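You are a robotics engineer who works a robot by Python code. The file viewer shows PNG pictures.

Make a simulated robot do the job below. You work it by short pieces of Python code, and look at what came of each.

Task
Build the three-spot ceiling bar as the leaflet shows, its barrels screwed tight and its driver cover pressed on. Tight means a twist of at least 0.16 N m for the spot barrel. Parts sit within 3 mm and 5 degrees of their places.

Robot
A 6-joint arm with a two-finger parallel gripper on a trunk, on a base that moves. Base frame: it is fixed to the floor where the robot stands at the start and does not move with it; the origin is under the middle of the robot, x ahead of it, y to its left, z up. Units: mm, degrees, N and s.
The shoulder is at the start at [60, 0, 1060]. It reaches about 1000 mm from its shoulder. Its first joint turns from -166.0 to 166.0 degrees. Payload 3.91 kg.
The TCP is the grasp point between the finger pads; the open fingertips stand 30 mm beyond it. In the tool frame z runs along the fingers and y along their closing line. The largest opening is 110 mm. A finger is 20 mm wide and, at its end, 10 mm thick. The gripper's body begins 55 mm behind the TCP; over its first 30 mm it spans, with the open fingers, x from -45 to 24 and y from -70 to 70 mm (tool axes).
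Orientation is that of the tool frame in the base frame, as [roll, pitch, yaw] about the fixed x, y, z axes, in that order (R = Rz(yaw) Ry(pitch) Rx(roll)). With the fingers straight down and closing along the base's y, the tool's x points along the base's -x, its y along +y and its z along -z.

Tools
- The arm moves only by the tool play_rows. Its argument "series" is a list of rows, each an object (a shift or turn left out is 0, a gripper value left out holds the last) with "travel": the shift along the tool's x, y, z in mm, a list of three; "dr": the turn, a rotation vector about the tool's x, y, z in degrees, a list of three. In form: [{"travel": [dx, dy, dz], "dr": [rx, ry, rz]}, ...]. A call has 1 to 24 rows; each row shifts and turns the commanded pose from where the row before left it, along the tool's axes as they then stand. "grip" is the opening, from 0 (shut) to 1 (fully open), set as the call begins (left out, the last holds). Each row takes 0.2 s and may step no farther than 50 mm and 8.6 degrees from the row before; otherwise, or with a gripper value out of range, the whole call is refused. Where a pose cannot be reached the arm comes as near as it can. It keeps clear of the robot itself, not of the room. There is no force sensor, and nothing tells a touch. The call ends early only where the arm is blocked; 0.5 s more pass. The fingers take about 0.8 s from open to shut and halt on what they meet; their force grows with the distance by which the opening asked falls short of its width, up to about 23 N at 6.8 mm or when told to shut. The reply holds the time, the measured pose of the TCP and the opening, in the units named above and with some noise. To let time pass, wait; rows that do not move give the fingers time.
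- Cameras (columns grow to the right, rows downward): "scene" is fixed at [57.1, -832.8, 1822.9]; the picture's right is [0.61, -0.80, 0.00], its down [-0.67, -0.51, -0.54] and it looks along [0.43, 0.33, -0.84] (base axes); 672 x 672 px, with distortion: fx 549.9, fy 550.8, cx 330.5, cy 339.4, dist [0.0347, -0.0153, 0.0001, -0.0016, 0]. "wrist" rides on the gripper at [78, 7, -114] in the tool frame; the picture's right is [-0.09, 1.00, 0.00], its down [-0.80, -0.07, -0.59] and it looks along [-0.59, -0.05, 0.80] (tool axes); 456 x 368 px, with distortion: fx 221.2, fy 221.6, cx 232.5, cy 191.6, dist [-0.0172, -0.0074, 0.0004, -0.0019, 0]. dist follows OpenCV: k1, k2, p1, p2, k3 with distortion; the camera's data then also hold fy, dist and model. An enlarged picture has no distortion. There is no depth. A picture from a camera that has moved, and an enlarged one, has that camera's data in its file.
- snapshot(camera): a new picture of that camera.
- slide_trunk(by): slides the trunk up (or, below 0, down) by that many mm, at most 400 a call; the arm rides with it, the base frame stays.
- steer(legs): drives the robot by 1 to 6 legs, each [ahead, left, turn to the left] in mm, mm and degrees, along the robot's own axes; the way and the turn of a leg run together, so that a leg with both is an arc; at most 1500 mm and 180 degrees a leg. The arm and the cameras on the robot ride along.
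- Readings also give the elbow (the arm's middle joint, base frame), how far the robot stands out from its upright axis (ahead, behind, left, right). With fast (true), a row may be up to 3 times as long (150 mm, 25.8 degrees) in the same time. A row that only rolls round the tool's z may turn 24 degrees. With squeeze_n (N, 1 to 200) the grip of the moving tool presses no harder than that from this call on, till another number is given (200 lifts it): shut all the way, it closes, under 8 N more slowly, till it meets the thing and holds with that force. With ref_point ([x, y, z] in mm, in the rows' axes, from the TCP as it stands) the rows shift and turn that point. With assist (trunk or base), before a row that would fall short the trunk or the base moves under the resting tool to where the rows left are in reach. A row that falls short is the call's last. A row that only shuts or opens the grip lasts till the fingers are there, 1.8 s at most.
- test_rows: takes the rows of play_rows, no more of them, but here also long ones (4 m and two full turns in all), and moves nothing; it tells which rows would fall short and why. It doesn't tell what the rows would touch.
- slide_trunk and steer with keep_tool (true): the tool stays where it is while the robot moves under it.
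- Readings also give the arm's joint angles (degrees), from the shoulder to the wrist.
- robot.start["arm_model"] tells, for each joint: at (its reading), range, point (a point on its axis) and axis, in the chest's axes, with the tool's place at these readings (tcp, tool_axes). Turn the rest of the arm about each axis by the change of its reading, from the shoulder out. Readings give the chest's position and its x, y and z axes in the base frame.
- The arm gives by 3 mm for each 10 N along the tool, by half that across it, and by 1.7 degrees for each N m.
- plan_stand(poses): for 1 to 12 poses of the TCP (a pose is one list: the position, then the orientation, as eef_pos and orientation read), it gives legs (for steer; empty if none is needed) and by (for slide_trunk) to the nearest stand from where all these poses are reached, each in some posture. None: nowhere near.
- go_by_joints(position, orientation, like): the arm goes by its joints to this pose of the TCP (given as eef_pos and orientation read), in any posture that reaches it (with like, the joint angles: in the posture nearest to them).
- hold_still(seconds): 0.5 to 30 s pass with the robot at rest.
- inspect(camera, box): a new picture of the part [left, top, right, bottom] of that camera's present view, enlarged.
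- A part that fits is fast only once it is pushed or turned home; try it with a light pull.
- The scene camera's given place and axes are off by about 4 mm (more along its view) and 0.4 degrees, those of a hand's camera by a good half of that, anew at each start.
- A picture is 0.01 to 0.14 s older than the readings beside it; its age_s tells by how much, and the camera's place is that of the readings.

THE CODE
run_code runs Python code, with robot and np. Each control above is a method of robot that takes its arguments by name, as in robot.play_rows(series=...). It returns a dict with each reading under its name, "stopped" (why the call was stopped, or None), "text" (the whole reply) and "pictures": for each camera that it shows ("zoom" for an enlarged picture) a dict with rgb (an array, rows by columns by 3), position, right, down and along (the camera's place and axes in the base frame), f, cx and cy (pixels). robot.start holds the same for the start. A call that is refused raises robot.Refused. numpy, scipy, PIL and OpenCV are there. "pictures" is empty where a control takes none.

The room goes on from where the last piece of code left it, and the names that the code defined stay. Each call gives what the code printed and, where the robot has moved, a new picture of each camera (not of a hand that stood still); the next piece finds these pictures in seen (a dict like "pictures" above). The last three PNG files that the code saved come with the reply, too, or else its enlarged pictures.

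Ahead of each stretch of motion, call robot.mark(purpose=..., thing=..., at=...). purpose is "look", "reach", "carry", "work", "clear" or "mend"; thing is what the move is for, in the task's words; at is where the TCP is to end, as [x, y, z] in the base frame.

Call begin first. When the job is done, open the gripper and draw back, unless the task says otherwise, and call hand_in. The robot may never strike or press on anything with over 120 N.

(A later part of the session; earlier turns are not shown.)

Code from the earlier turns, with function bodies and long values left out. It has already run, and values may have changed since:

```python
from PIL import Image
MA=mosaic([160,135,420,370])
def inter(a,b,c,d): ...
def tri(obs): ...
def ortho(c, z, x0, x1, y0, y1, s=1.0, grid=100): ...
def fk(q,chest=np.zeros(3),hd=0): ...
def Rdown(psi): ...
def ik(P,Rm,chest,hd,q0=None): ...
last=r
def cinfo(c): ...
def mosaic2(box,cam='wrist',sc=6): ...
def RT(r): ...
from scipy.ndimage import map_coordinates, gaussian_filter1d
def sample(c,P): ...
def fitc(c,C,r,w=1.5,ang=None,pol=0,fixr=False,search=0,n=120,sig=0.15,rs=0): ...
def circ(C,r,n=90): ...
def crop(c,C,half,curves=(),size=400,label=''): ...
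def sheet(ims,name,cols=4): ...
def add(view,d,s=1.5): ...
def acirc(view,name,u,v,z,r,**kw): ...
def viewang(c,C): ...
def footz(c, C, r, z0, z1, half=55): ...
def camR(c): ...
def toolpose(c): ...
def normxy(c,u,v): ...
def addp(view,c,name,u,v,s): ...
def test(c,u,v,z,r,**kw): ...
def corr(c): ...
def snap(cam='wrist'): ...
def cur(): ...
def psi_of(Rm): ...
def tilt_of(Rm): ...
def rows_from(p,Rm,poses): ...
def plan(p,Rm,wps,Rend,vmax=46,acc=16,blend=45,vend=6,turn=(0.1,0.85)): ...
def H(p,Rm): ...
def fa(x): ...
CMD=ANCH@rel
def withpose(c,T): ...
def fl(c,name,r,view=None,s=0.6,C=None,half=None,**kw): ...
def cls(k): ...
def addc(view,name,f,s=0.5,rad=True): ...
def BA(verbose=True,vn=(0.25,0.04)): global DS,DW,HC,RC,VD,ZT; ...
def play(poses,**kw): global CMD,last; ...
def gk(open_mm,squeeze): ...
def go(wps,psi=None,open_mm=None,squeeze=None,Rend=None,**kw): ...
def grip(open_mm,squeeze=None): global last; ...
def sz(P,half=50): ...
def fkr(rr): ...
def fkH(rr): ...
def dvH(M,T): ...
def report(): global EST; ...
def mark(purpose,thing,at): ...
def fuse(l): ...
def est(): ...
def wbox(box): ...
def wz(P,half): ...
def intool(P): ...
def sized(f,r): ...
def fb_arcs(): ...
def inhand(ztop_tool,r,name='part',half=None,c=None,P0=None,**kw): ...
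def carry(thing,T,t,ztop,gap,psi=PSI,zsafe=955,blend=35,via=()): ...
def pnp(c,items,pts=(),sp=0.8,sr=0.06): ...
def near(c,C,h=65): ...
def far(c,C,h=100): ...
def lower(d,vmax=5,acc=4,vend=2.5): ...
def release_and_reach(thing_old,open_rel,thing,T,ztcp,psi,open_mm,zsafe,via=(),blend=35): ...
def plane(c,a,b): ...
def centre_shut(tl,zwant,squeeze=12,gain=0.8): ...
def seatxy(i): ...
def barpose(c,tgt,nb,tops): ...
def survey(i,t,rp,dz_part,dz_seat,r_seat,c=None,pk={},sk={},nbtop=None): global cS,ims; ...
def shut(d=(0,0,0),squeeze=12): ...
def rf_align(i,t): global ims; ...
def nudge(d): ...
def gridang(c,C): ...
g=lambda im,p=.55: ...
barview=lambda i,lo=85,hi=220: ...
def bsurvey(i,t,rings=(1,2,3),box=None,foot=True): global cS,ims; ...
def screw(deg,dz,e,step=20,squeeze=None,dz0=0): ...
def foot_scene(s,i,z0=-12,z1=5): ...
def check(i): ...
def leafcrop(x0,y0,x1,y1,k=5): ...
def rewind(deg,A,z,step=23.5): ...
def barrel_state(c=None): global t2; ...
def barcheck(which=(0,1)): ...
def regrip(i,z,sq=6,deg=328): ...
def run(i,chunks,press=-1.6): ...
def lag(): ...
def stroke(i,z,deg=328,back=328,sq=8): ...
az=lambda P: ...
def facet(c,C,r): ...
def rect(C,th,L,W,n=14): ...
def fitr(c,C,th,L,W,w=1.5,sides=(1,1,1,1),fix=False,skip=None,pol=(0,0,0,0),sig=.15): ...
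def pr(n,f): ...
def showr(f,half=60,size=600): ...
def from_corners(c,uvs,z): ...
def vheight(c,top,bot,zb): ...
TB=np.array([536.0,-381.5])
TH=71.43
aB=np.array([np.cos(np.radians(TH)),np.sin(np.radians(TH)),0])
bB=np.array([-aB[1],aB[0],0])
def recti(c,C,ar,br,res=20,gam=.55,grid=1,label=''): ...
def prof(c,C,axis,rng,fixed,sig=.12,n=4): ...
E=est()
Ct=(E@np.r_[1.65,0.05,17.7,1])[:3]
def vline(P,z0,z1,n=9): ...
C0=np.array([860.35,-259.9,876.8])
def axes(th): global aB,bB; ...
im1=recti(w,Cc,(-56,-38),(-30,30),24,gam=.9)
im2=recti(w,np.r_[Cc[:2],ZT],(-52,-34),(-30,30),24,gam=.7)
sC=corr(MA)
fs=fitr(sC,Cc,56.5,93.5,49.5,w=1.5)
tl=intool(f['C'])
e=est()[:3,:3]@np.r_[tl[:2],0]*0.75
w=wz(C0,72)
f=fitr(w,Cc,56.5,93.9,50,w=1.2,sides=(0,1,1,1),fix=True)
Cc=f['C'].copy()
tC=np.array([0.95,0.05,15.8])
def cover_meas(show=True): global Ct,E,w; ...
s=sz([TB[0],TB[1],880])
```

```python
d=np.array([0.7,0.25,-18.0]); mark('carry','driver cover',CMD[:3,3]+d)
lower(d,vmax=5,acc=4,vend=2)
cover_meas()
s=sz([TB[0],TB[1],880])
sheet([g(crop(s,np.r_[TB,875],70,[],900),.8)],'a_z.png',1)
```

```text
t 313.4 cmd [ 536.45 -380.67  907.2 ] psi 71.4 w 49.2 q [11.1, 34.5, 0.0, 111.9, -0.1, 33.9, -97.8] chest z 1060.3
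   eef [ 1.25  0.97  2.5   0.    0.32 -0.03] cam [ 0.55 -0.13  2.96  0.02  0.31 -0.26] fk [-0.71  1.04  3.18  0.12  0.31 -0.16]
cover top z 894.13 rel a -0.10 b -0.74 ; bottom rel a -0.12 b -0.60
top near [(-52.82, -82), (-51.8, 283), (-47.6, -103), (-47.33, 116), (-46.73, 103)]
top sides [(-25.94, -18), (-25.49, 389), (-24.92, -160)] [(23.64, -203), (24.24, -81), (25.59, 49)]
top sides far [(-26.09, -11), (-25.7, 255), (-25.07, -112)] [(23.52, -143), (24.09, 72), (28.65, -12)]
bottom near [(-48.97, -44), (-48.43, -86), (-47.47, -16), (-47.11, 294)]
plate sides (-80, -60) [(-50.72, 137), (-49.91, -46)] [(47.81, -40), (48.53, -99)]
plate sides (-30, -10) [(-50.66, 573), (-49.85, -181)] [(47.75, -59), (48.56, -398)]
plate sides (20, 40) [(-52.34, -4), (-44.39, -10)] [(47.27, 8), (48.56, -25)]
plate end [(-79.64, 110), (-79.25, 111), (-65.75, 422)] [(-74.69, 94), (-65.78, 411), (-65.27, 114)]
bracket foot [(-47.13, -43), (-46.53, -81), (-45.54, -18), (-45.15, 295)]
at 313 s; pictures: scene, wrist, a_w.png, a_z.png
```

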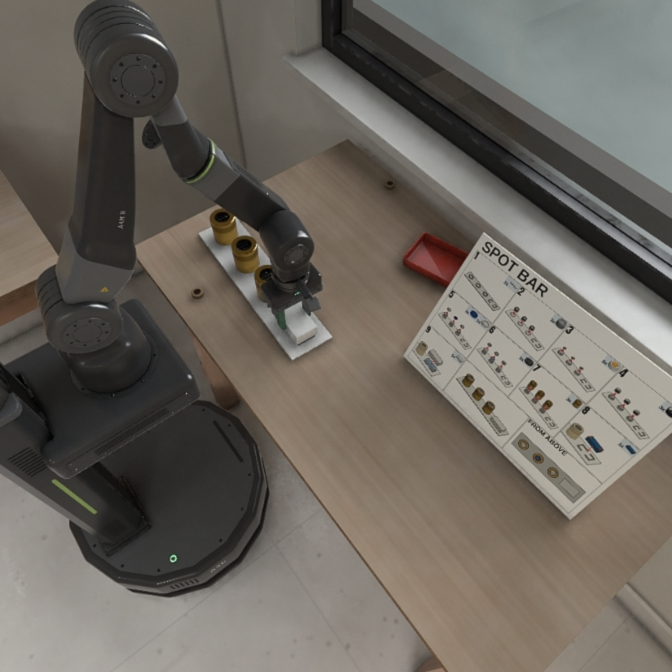

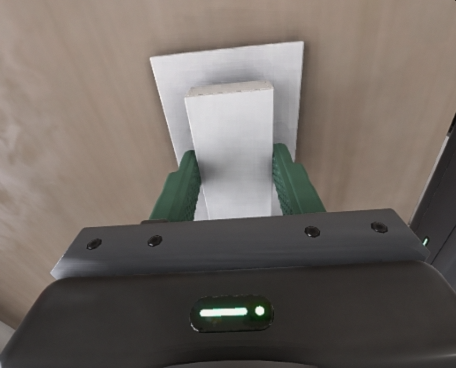

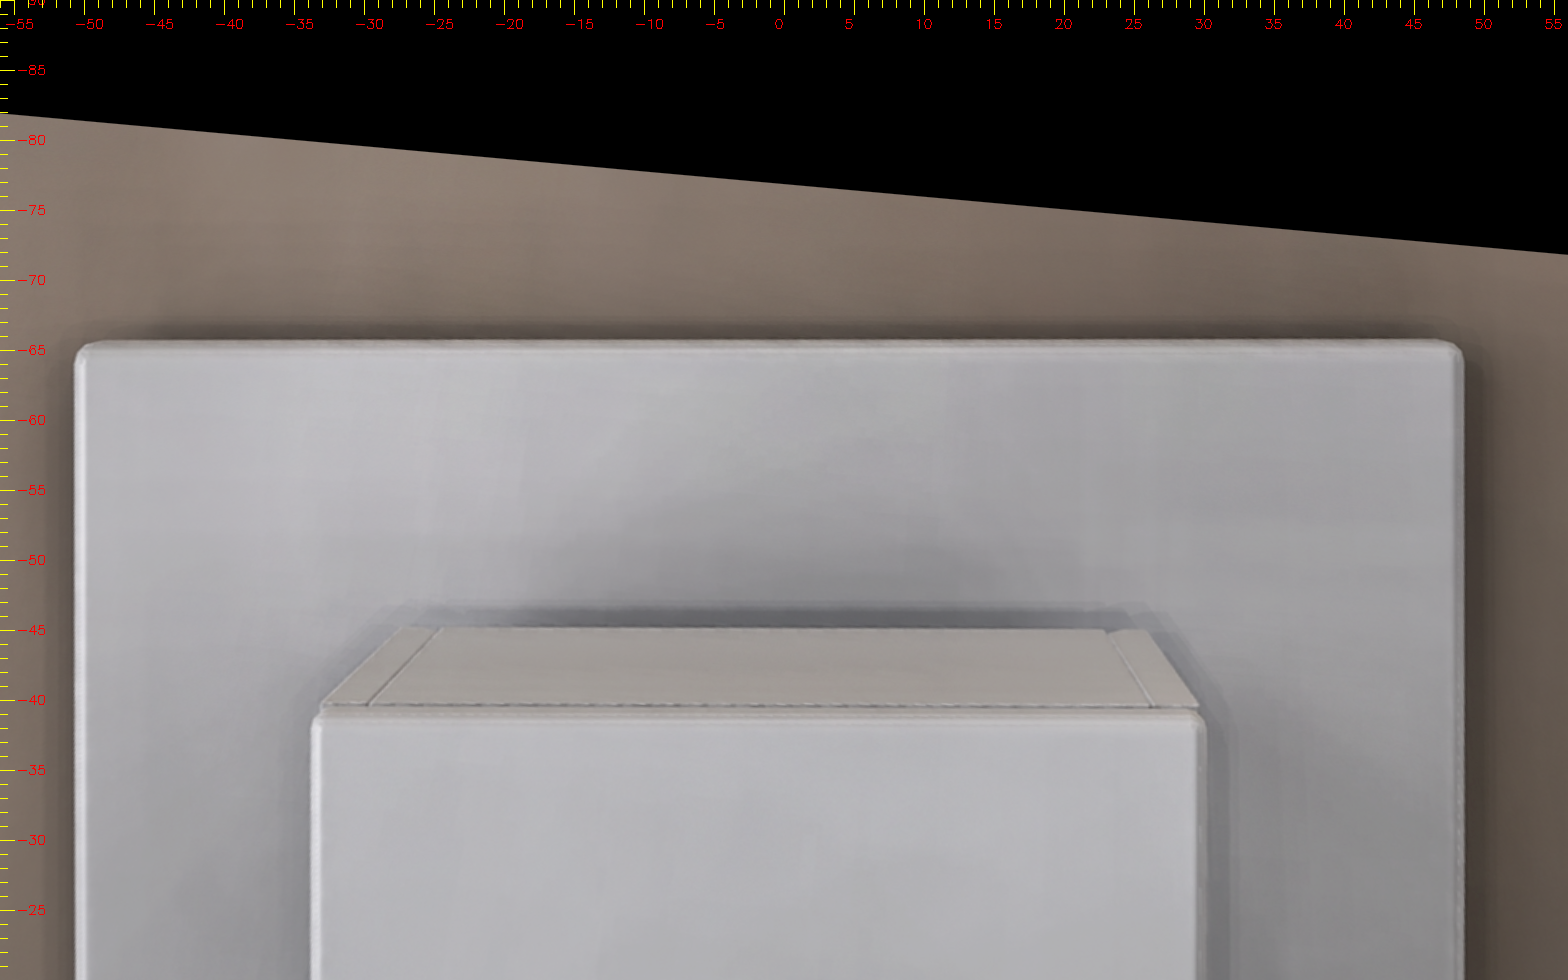

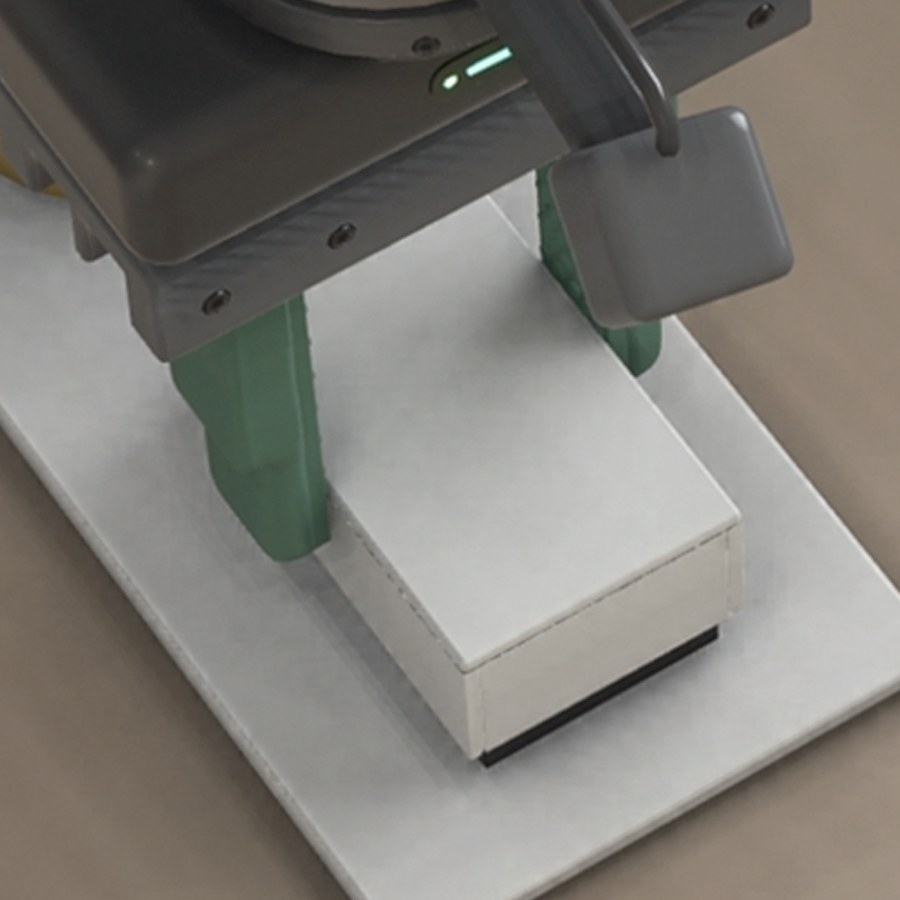

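```python
d=np.array([0.38,-0.22,-9.7]); mark('carry','driver cover',CMD[:3,3]+d)
lower(d,vmax=3,acc=2,vend=1.5)
cover_meas()
s=sz([TB[0],TB[1],880])
sheet([g(crop(s,np.r_[TB,875],70,[],900),.8)],'a_z.png',1)
```

```text
t 314.6 cmd [ 536.83 -380.89  897.5 ] psi 71.4 w 49.2 q [11.2, 36.0, 0.0, 111.8, -0.1, 32.5, -98.0] chest z 1060.4
   eef [ 0.97 -0.11  2.3   0.13  0.38  0.07] cam [-0.03 -0.37  2.54  0.18  0.33 -0.21] fk [-0.12  0.17  3.96  0.11  0.29 -0.06]
cover top z 884.12 rel a -0.93 b -0.96 ; bottom rel a -0.92 b -0.80
top near [(-52.61, 141), (-48.44, -81), (-48.17, 103), (-47.96, 92), (-47.6, 103)]
top sides [(-26.18, -24), (-25.73, 421), (-25.16, -161)] [(23.37, -194), (23.97, -137), (25.29, 60)]
top sides far [(-26.27, -12), (-25.85, 260), (-25.25, -109)] [(23.4, -152), (23.97, 115), (25.71, 13)]
bottom near [(-49.75, -31), (-49.18, -44), (-48.28, -24), (-47.86, 126)]
plate sides (-80, -60) [(-49.67, 147), (-48.92, -46)] [(48.29, -45), (49.04, -100)]
plate sides (-30, -10) [(-49.64, 605), (-48.83, -173)] [(48.26, -76), (49.04, -398)]
plate sides (20, 40) [(-45.74, -13), (-44.45, 8)] [(45.62, 4), (55.76, 5)]
plate end [(-79.43, 111), (-66.05, 413), (-65.42, 129)] [(-74.54, 95), (-66.08, 414), (-65.51, 125)]
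bracket foot [(-47.73, 127), (-42.69, -88), (-42.39, 93), (-41.67, 102)]
at 315 s; pictures: scene, wrist, a_w.png, a_z.png
```

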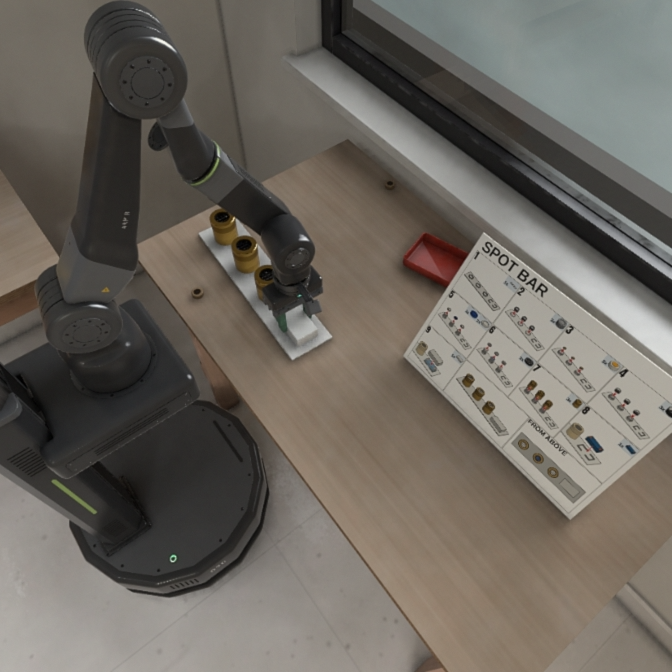

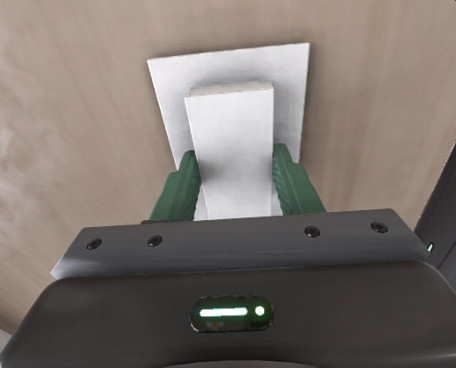

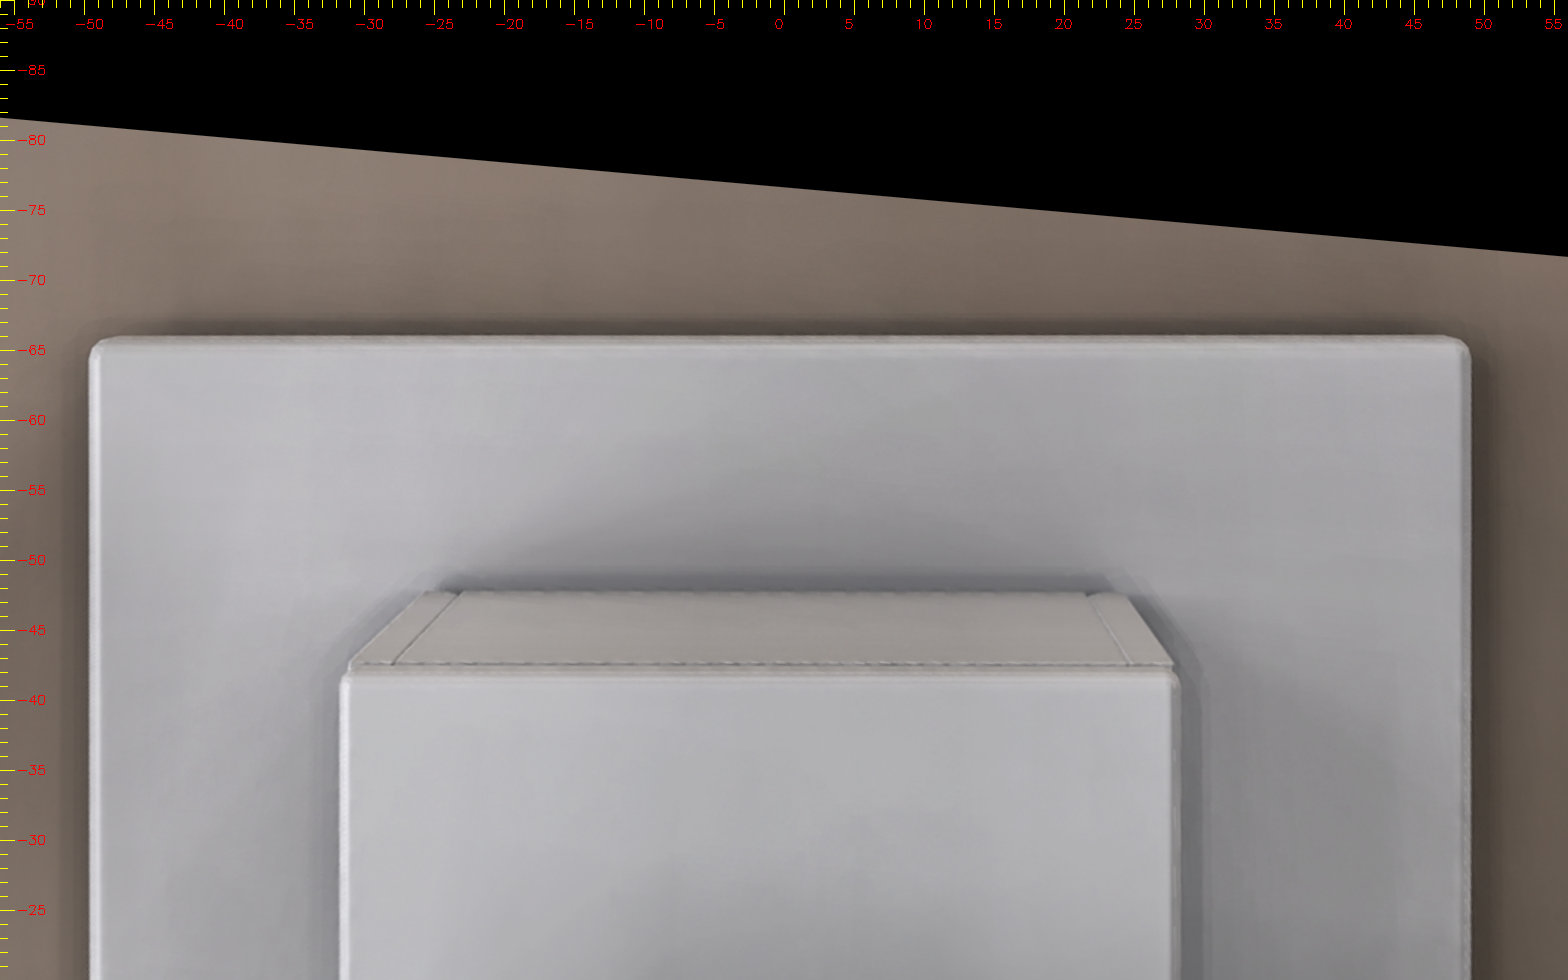

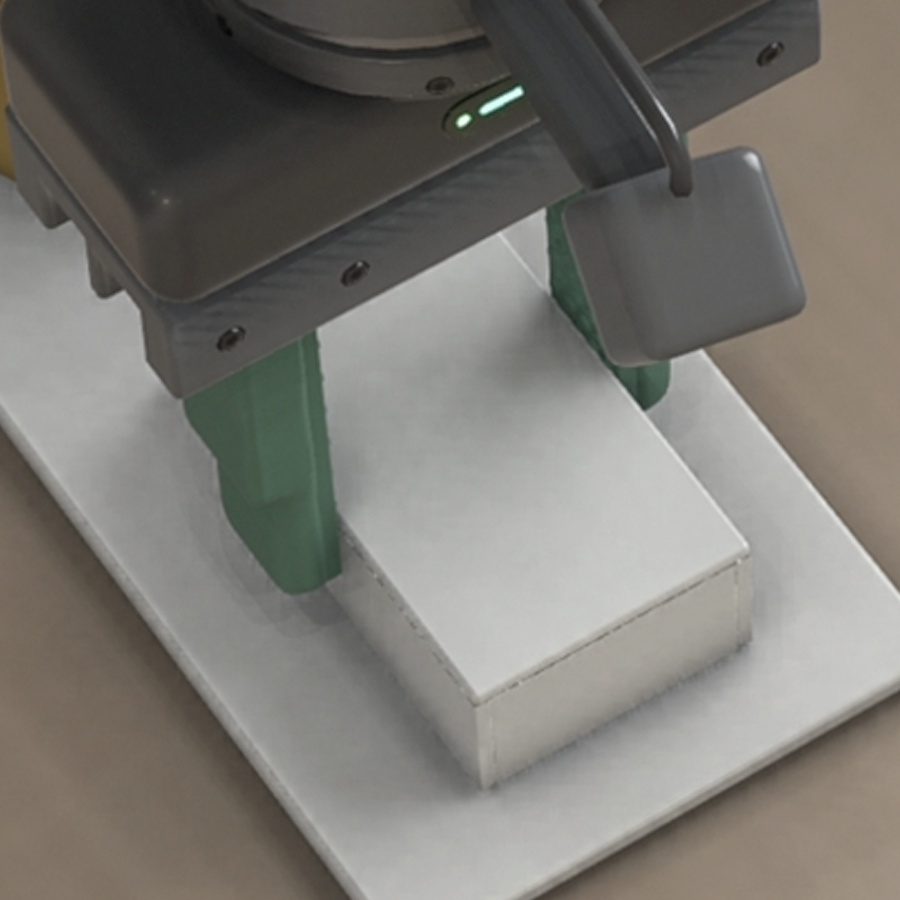

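```python
def edge1(c,C,axis,rng,fixed,sign):
    t=np.arange(rng[0],rng[1],.02); s_=np.linspace(fixed[0],fixed[1],40)
    P=np.array(C)+(t[:,None,None]*aB+s_[None,:,None]*bB if axis=='a' else t[:,None,None]*bB+s_[None,:,None]*aB)
    v=sample(c,P)[0].mean((1,2)); gq=gaussian_filter1d(v,.12/.02,order=1)*sign
    return t[gq.argmax()]
def gauge(w):
    Pl=np.r_[TB,857.3]; h=w['position'][2]-857.3
    l,r=edge1(w,Pl,'b',(-53,-47),(-40,-15),1),edge1(w,Pl,'b',(47,53),(-40,-15),-1); hp=h*99.6/(r-l)
    E=est(); zt=(E@np.r_[1.7,0.05,15.8,1])[2]; T=np.r_[TB,zt]
    l2=edge1(w,T,'b',(-27.5,-22.5),(-42,-22),1); l3=edge1(w,T,'b',(l2+.3,l2+1.2),(-42,-22),-1); r3=edge1(w,T,'b',(l3+48,l3+48.9),(-42,-22),-1)
    ht=(w['position'][2]-zt)*48.55/(r3-l3)
    print('camera above plate %.2f, above cover top %.2f -> cover top above plate %.2f ; b off %.2f'%(hp,ht,hp-ht,(l3+r3)/2-(l+r)/2))
    return hp,ht
gauge(w); s_pre=s
d=np.array([-0.25,0.1,-7.0]); mark('work','driver cover',CMD[:3,3]+d)
lower(d,vmax=2,acc=2,vend=1)
cover_meas(); gauge(w)
s=sz([TB[0],TB[1],880]); s_press=s
cc=np.r_[TB,868]-aB*40
sheet([g(crop(x,cc,38,[],900),.9) for x in (s_pre,s)],'a_z.png',2)
```

```text
camera above plate 157.15, above cover top 128.87 -> cover top above plate 28.28 ; b off -0.60
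t 315.8 cmd [ 536.58 -380.79  890.5 ] psi 71.4 w 49.2 q [11.0, 36.2, 0.0, 112.0, -0.3, 31.9, -97.7] chest z 1059.7
   eef [-0.18  0.29  9.4  -0.19  0.06 -0.03] cam [ 1.18  1.77  9.83 -0.08  0.14 -0.12] fk [-0.22  1.5   9.05 -0.09  0.1   0.  ]
cover top z 884.32 rel a 0.26 b -0.40 ; bottom rel a 0.19 b -0.38
top near [(-52.43, -48), (-51.35, 136), (-47.21, -107), (-46.94, 114), (-46.37, 100)]
top sides [(-26.99, -21), (-25.25, 423), (-24.68, -162)] [(23.94, -189), (24.54, -134), (25.86, 58)]
top sides far [(-25.67, -13), (-25.25, 264), (-24.65, -109)] [(23.97, -147), (24.54, 121), (26.25, 14)]
bottom near [(-48.55, -27), (-47.98, -40), (-47.14, -45), (-46.72, 124)]
plate sides (-80, -60) [(-50.15, 109), (-49.37, -40)] [(48.53, -36), (49.25, -78)]
plate sides (-30, -10) [(-50.12, 604), (-49.34, -179)] [(48.5, -70), (49.28, -379)]
plate sides (20, 40) [(-45.38, -13), (-44.24, 7)] [(45.68, 4), (55.22, 3)]
plate end [(-79.73, 109), (-79.19, 109), (-65.99, -59)] [(-74.3, 100), (-73.85, 98), (-66.08, -49)]
bracket foot [(-46.56, 123), (-41.46, -113), (-41.19, 107), (-40.47, 100)]
camera above plate 156.34, above cover top 128.81 -> cover top above plate 27.54 ; b off 0.05
at 316 s; pictures: scene, wrist, a_w.png, a_z.png
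```

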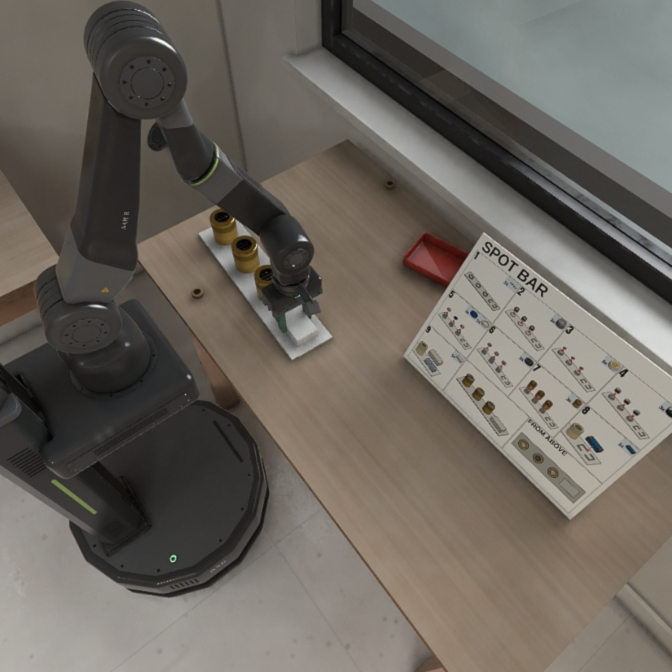

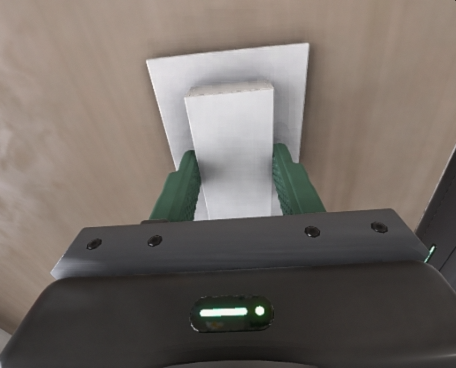

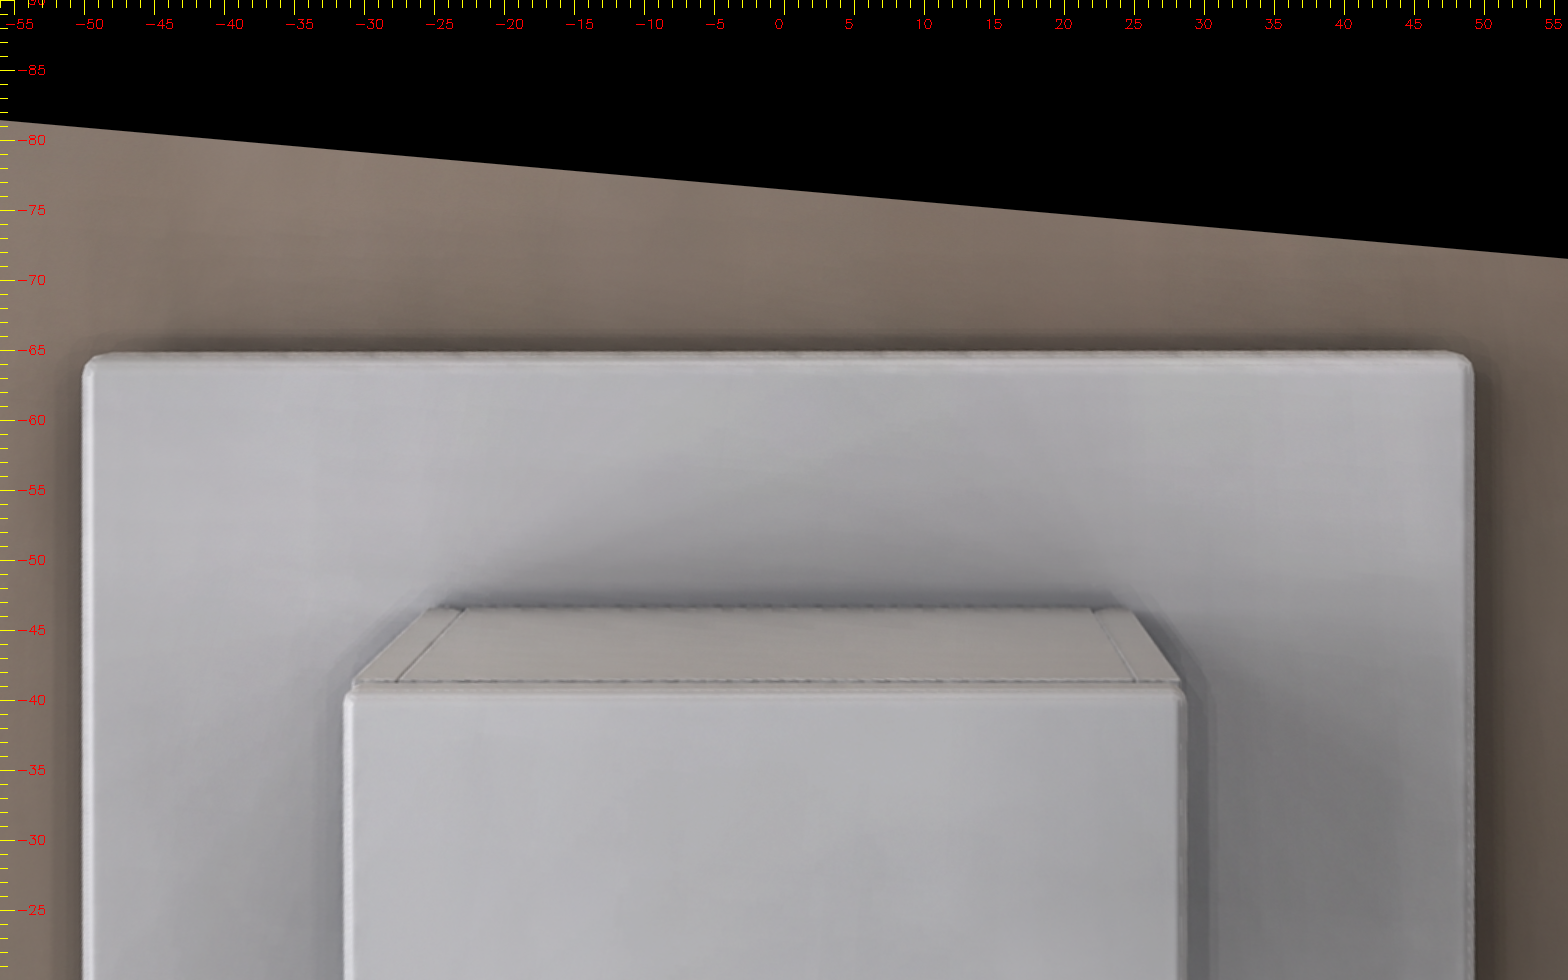

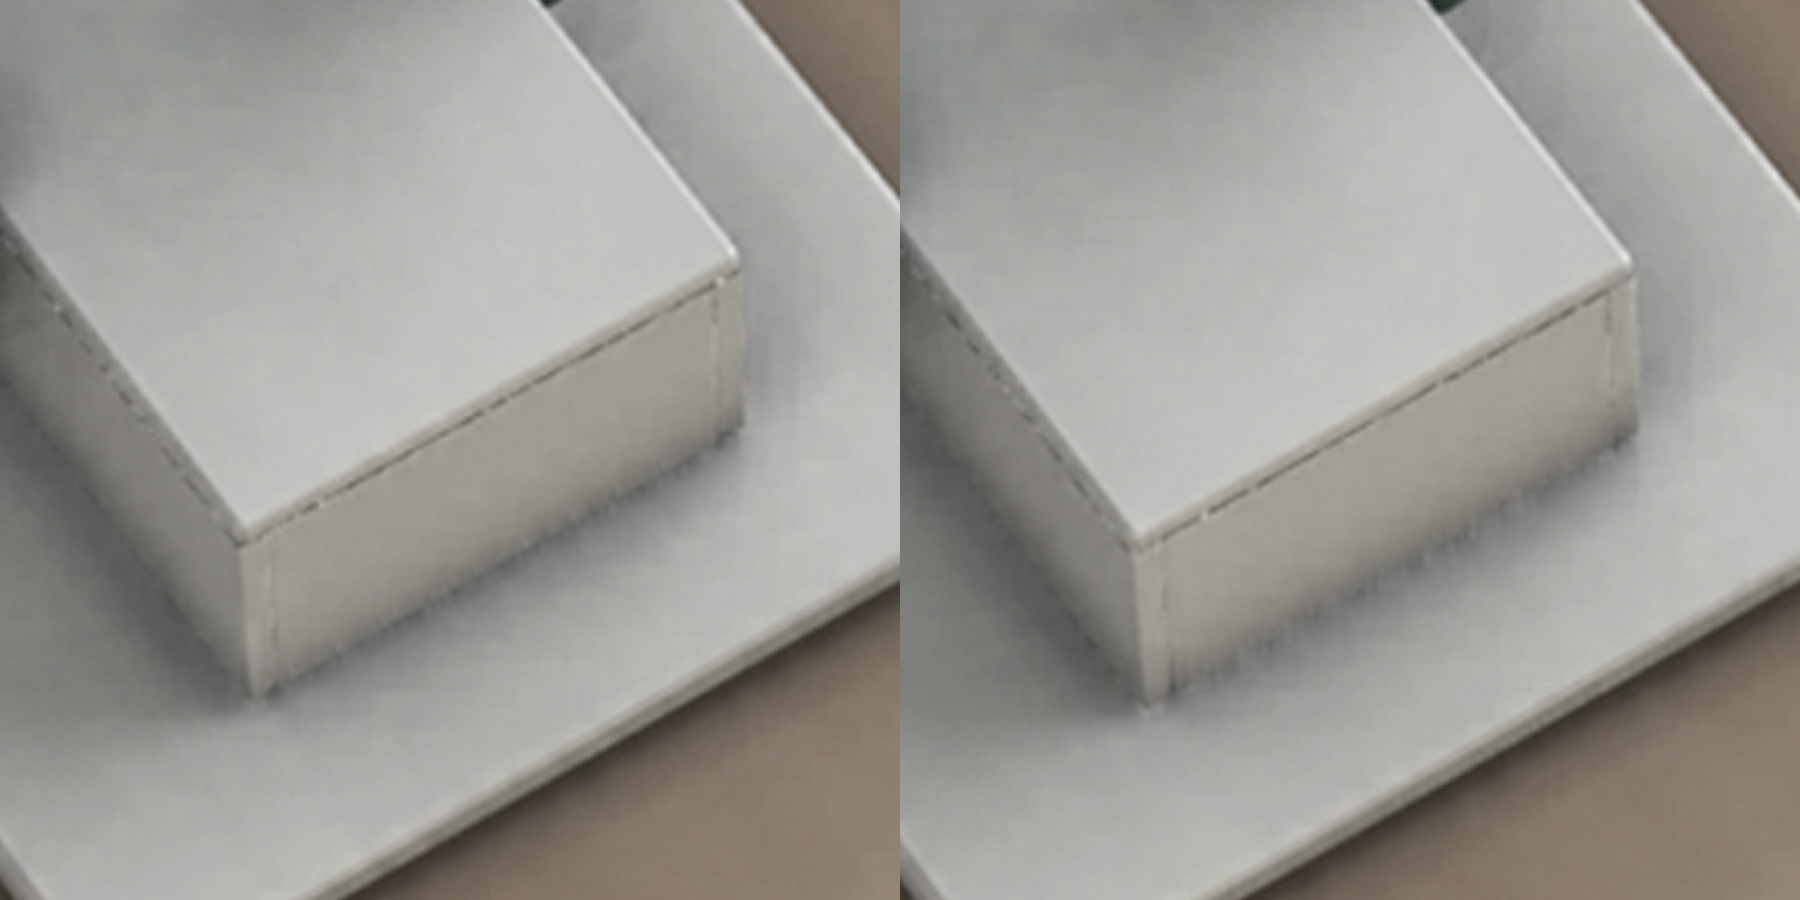

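```python
d=np.array([0,0.3,13.0]); mark('work','driver cover',CMD[:3,3]+d)
go([CMD[:3,3]+d],vmax=3.5,acc=2.5,vend=0.8)
w=wz([TB[0],TB[1],883],95); gauge(w)
s=sz([TB[0],TB[1],880]); s_pull=s
sheet([g(crop(x,cc,52,[],900),.9) for x in (s_press,s)],'a_z.png',2)
barcheck((0,1,2))
```

```text
t 317.4 cmd [ 536.58 -380.49  903.5 ] psi 71.4 w 49.2 q [10.8, 35.1, 0.0, 111.9, -0.4, 33.0, -97.4] chest z 1059.3
   eef [ 1.82  1.39  1.9  -0.16  0.16 -0.03] cam [ 0.46  0.49  2.51 -0.08  0.17 -0.08] fk [ 1.4   0.26  2.31 -0.16  0.11 -0.  ]
camera above plate 162.54, above cover top 128.89 -> cover top above plate 33.64 ; b off -1.05
  bar corners moved (-0.04 0.11 q0.99) (0.01 -0.04 q0.99) (0.14 -0.02 q1.00)
at 317 s; pictures: scene, wrist, a_z.png
```

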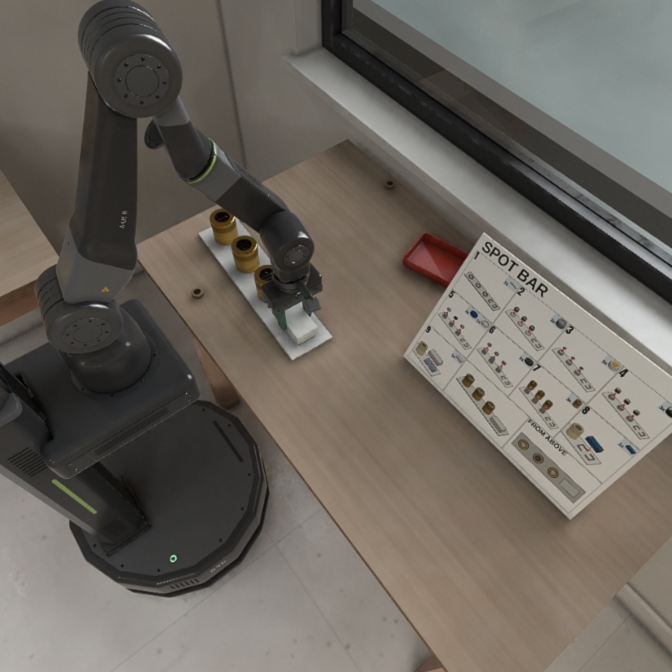

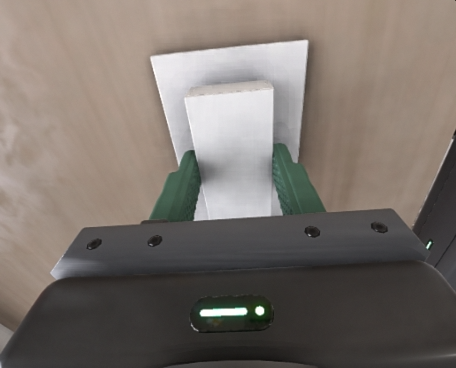

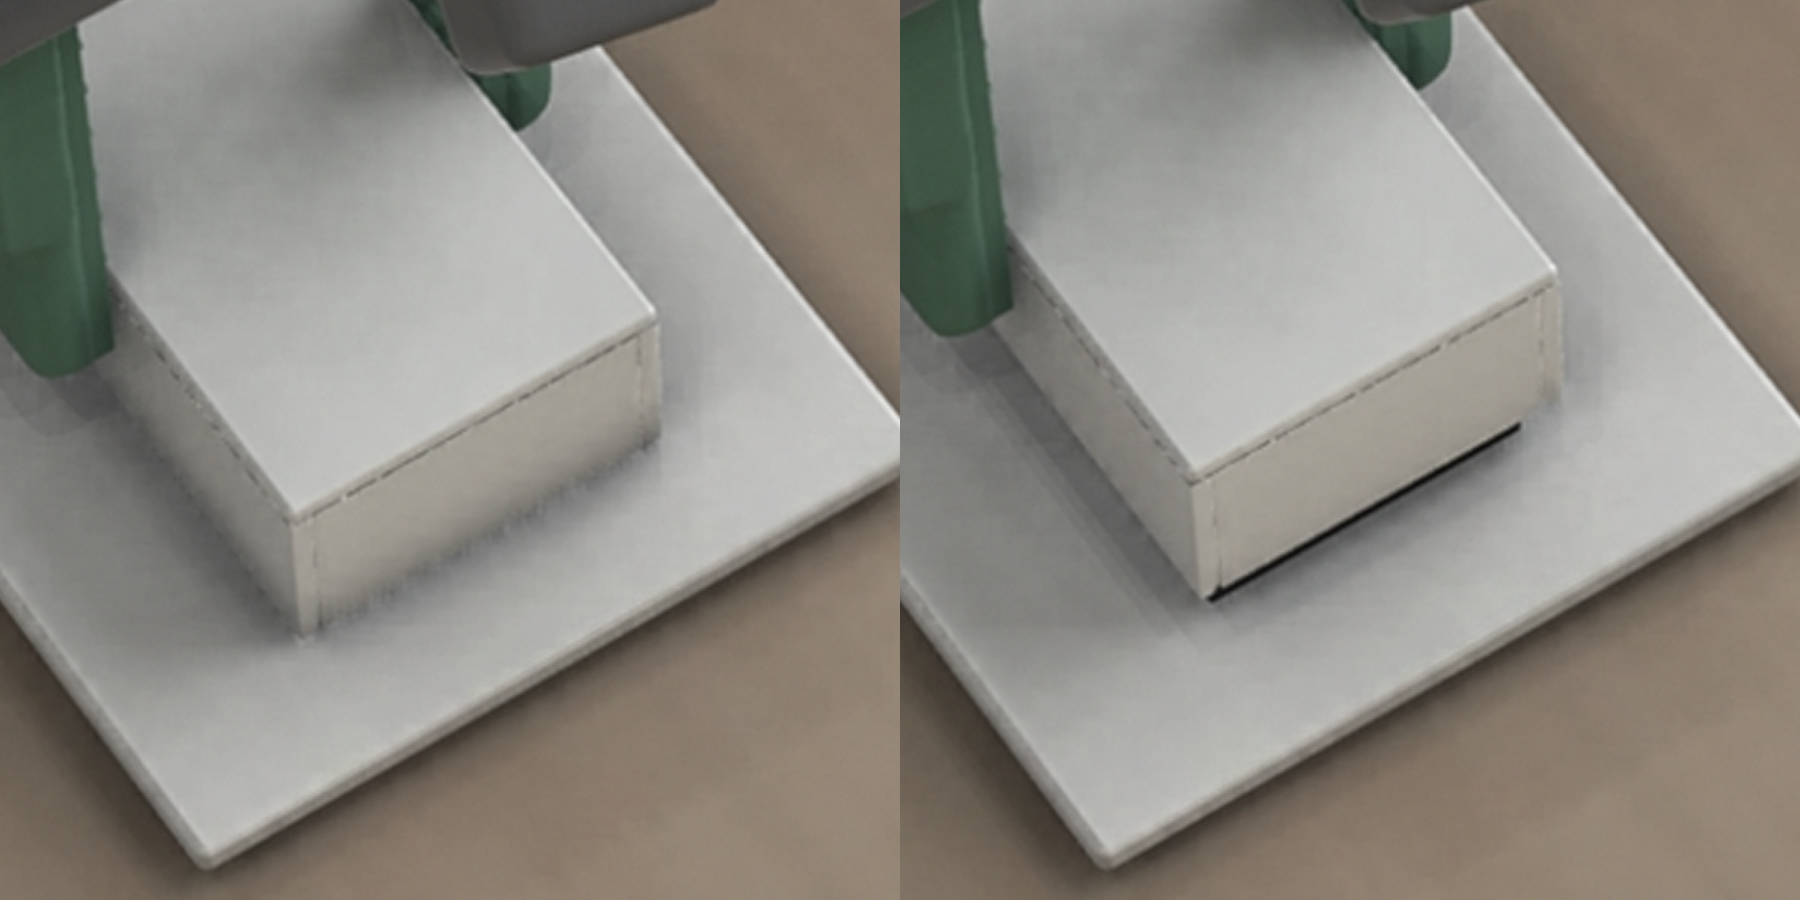

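```python
p=CMD[:3,3].copy(); xy=p[:2]+0.7*bB[:2]
mark('mend','driver cover',np.r_[xy,906.5])
R_=CMD[:3,:3].copy()
zs=[906,911,916.5,920.5,922.5,922.5,920.5,916.5,912.5,909.5,907.5,906.5]
play([(np.r_[p[:2]+(xy-p[:2])*min(1,(k+1)/4),z],R_) for k,z in enumerate(zs)])
cover_meas(False); gauge(w)
print(last['text'])
```

```text
t 320.0 cmd [ 535.92 -380.26  906.5 ] psi 71.4 w 49.2 q [10.9, 34.8, 0.0, 111.9, -0.2, 33.5, -97.7] chest z 1059.3
   eef [ 1.48  1.16  1.5  -0.06  0.13 -0.03] cam [ 0.53  0.8   0.75 -0.07  0.31 -0.06] fk [0.85 0.36 1.04 0.03 0.25 0.02]
cover top z 891.83 rel a 0.67 b -0.06 ; bottom rel a 0.62 b 0.04
top near [(-52.1, -92), (-51.05, 288), (-46.82, -95), (-46.52, 104), (-45.95, 99)]
top sides [(-25.34, -18), (-24.92, 380), (-24.35, -155)] [(24.24, -196), (24.84, -86), (26.19, 49)]
top sides far [(-25.34, -10), (-24.92, 259), (-24.32, -113)] [(24.27, -148), (24.84, 90), (26.61, 9)]
bottom near [(-48.25, -44), (-47.62, -82), (-46.75, -12), (-46.39, 297)]
plate sides (-80, -60) [(-49.37, 137), (-48.56, -45)] [(48.89, -41), (49.64, -89)]
plate sides (-30, -10) [(-49.25, 575), (-48.44, -173)] [(48.89, -60), (49.67, -378)]
plate sides (20, 40) [(-54.11, -3), (-51.95, -4)] [(47.27, 7), (49.76, -22)]
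plate end [(-79.88, 114), (-66.65, -55), (-65.54, 402)] [(-74.36, 96), (-73.52, 94), (-65.63, 414)]
bracket foot [(-46.83, -43), (-46.14, -80), (-44.85, 295), (-41.13, 12)]
camera above plate 164.62, above cover top 128.92 -> cover top above plate 35.70 ; b off -0.26
clock: 320.0
eef_pos: [537.4, -379.1, 908.0]
orientation: [179.9, -0.1, -108.6]
gripper_width: 49.2
joint angles: [10.9, 34.8, 0.0, 111.9, -0.2, 33.5, -97.7]
elbow: [424.2, -250.2, 1442.1]
joints allow a turn about the tool's z of: [270.0, -70.0]
trunk travel left (down, up): [-475.0, 65.0]
robot x, y, heading: [187.5, -145.8, -15.5]
stands out: [468.0, 280.0, 280.0, 280.0]
chest position: [186.4, -145.1, 1059.3]
chest axes: [[0.9636, -0.2675, -0.0009], [0.2675, 0.9636, 0.0004], [0.0008, -0.0006, 1.0]]
at 320 s; pictures: scene, wrist, 1909_zoom.png, 1910_zoom.png, 1911_zoom.png
```

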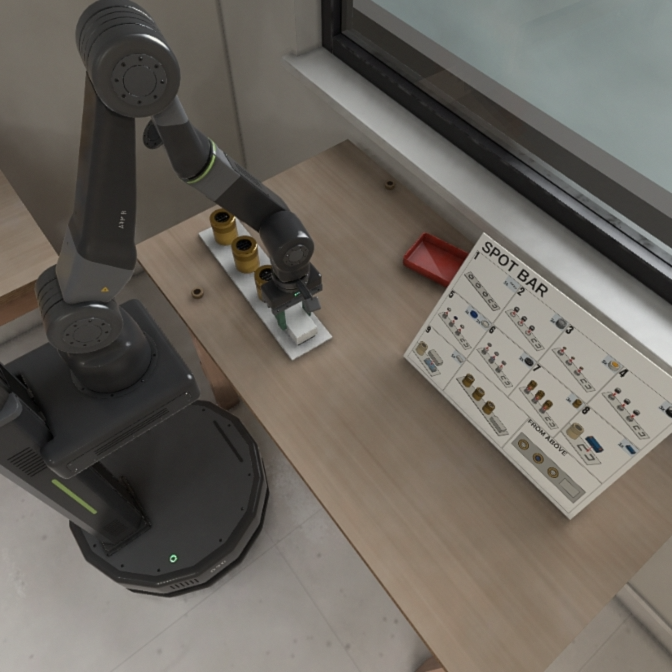

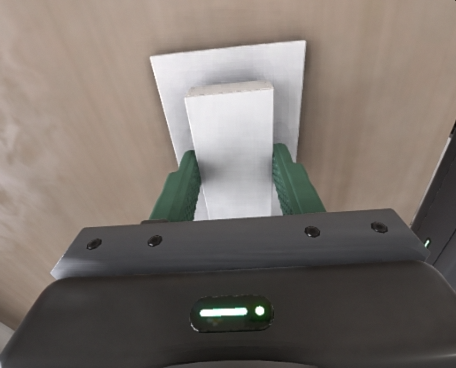

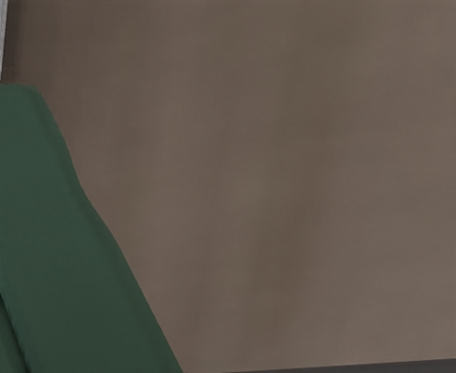

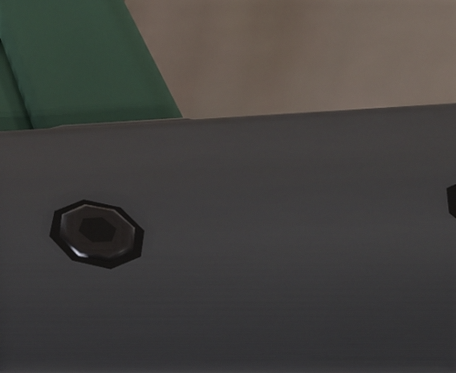

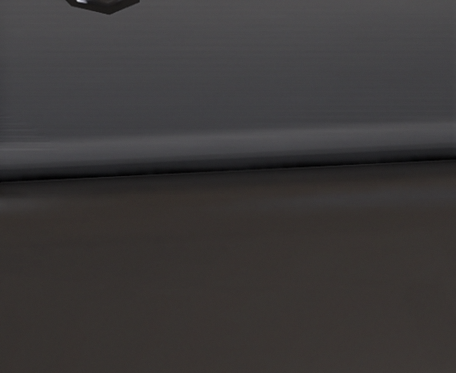

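```python
def gz(tag=''):
    global w
    w=wbox([140,35,320,150]); hp,ht=gauge(w); Pl=np.r_[TB,857.3]
    e1=edge1(w,Pl,'a',(-68,-62),(-30,30),1); zb=w['position'][2]-(ht+26.6)*(w['position'][2]-857.3)/hp
    e2=edge1(w,np.r_[TB,zb],'a',(-49,-45),(-15,15),1)
    print('   %s cmd z %.2f  free-offset %.2f  a off %.2f'%(tag,CMD[2,3],hp-128.9-CMD[2,3],e2-e1-18.4)); return hp-ht
d=-0.45*aB+0.3*bB+[0,0,-8.5]; mark('work','driver cover',CMD[:3,3]+d+[0,0,-9])
lower(d,vmax=3,acc=2,vend=1.5)
h=gz('touch')
if h<30:
    go([CMD[:3,3]+[0,0,-3]],vmax=1.5,acc=1.5,vend=1); gz('10 N')
    go([CMD[:3,3]+[0,0,-6]],vmax=2,acc=1.5,vend=1); gz('30 N')
s=sz([TB[0],TB[1],880]); s_press2=s
sheet([g(crop(x,cc,52,[],900),.9) for x in (s_press,s)],'a_z.png',2)
```

```text
t 321.2 cmd [ 535.49 -380.59  898.  ] psi 71.4 w 49.2 q [11.0, 35.9, 0.0, 112.2, -0.3, 31.8, -97.6] chest z 1059.3
   eef [ 0.51  0.29  1.8  -0.09  0.03 -0.03] cam [ 0.35  1.35  1.81 -0.16  0.15 -0.04] fk [ 0.96 -0.44  1.85 -0.13 -0.   -0.1 ]
camera above plate 156.41, above cover top 128.80 -> cover top above plate 27.61 ; b off 0.09
   touch cmd z 898.00  free-offset -870.49  a off -0.18
t 321.9 cmd [ 535.49 -380.59  895.  ] psi 71.4 w 49.2 q [11.0, 36.0, 0.0, 112.2, -0.4, 31.8, -97.6] chest z 1059.5
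   eef [ 0.51  0.29  4.8  -0.19  0.06 -0.03] cam [ 0.39  1.31  4.8  -0.18  0.13 -0.04] fk [ 0.59 -0.24  4.66 -0.15  0.09 -0.01]
camera above plate 156.38, above cover top 128.82 -> cover top above plate 27.56 ; b off 0.05
   10 N cmd z 895.00  free-offset -867.52  a off -0.20
t 322.8 cmd [ 535.49 -380.59  889.  ] psi 71.4 w 49.2 q [11.1, 36.2, 0.0, 112.1, -0.3, 31.7, -97.7] chest z 1060.0
   eef [ 0.51  0.39 10.7  -0.22 -0.03 -0.03] cam [ 0.28  1.41 10.79 -0.23  0.04 -0.04] fk [ 0.59 -0.65 10.51 -0.14  0.03 -0.09]
camera above plate 156.34, above cover top 128.75 -> cover top above plate 27.59 ; b off 0.09
   30 N cmd z 889.00  free-offset -861.56  a off -0.20
at 323 s; pictures: scene, wrist, a_z.png
```

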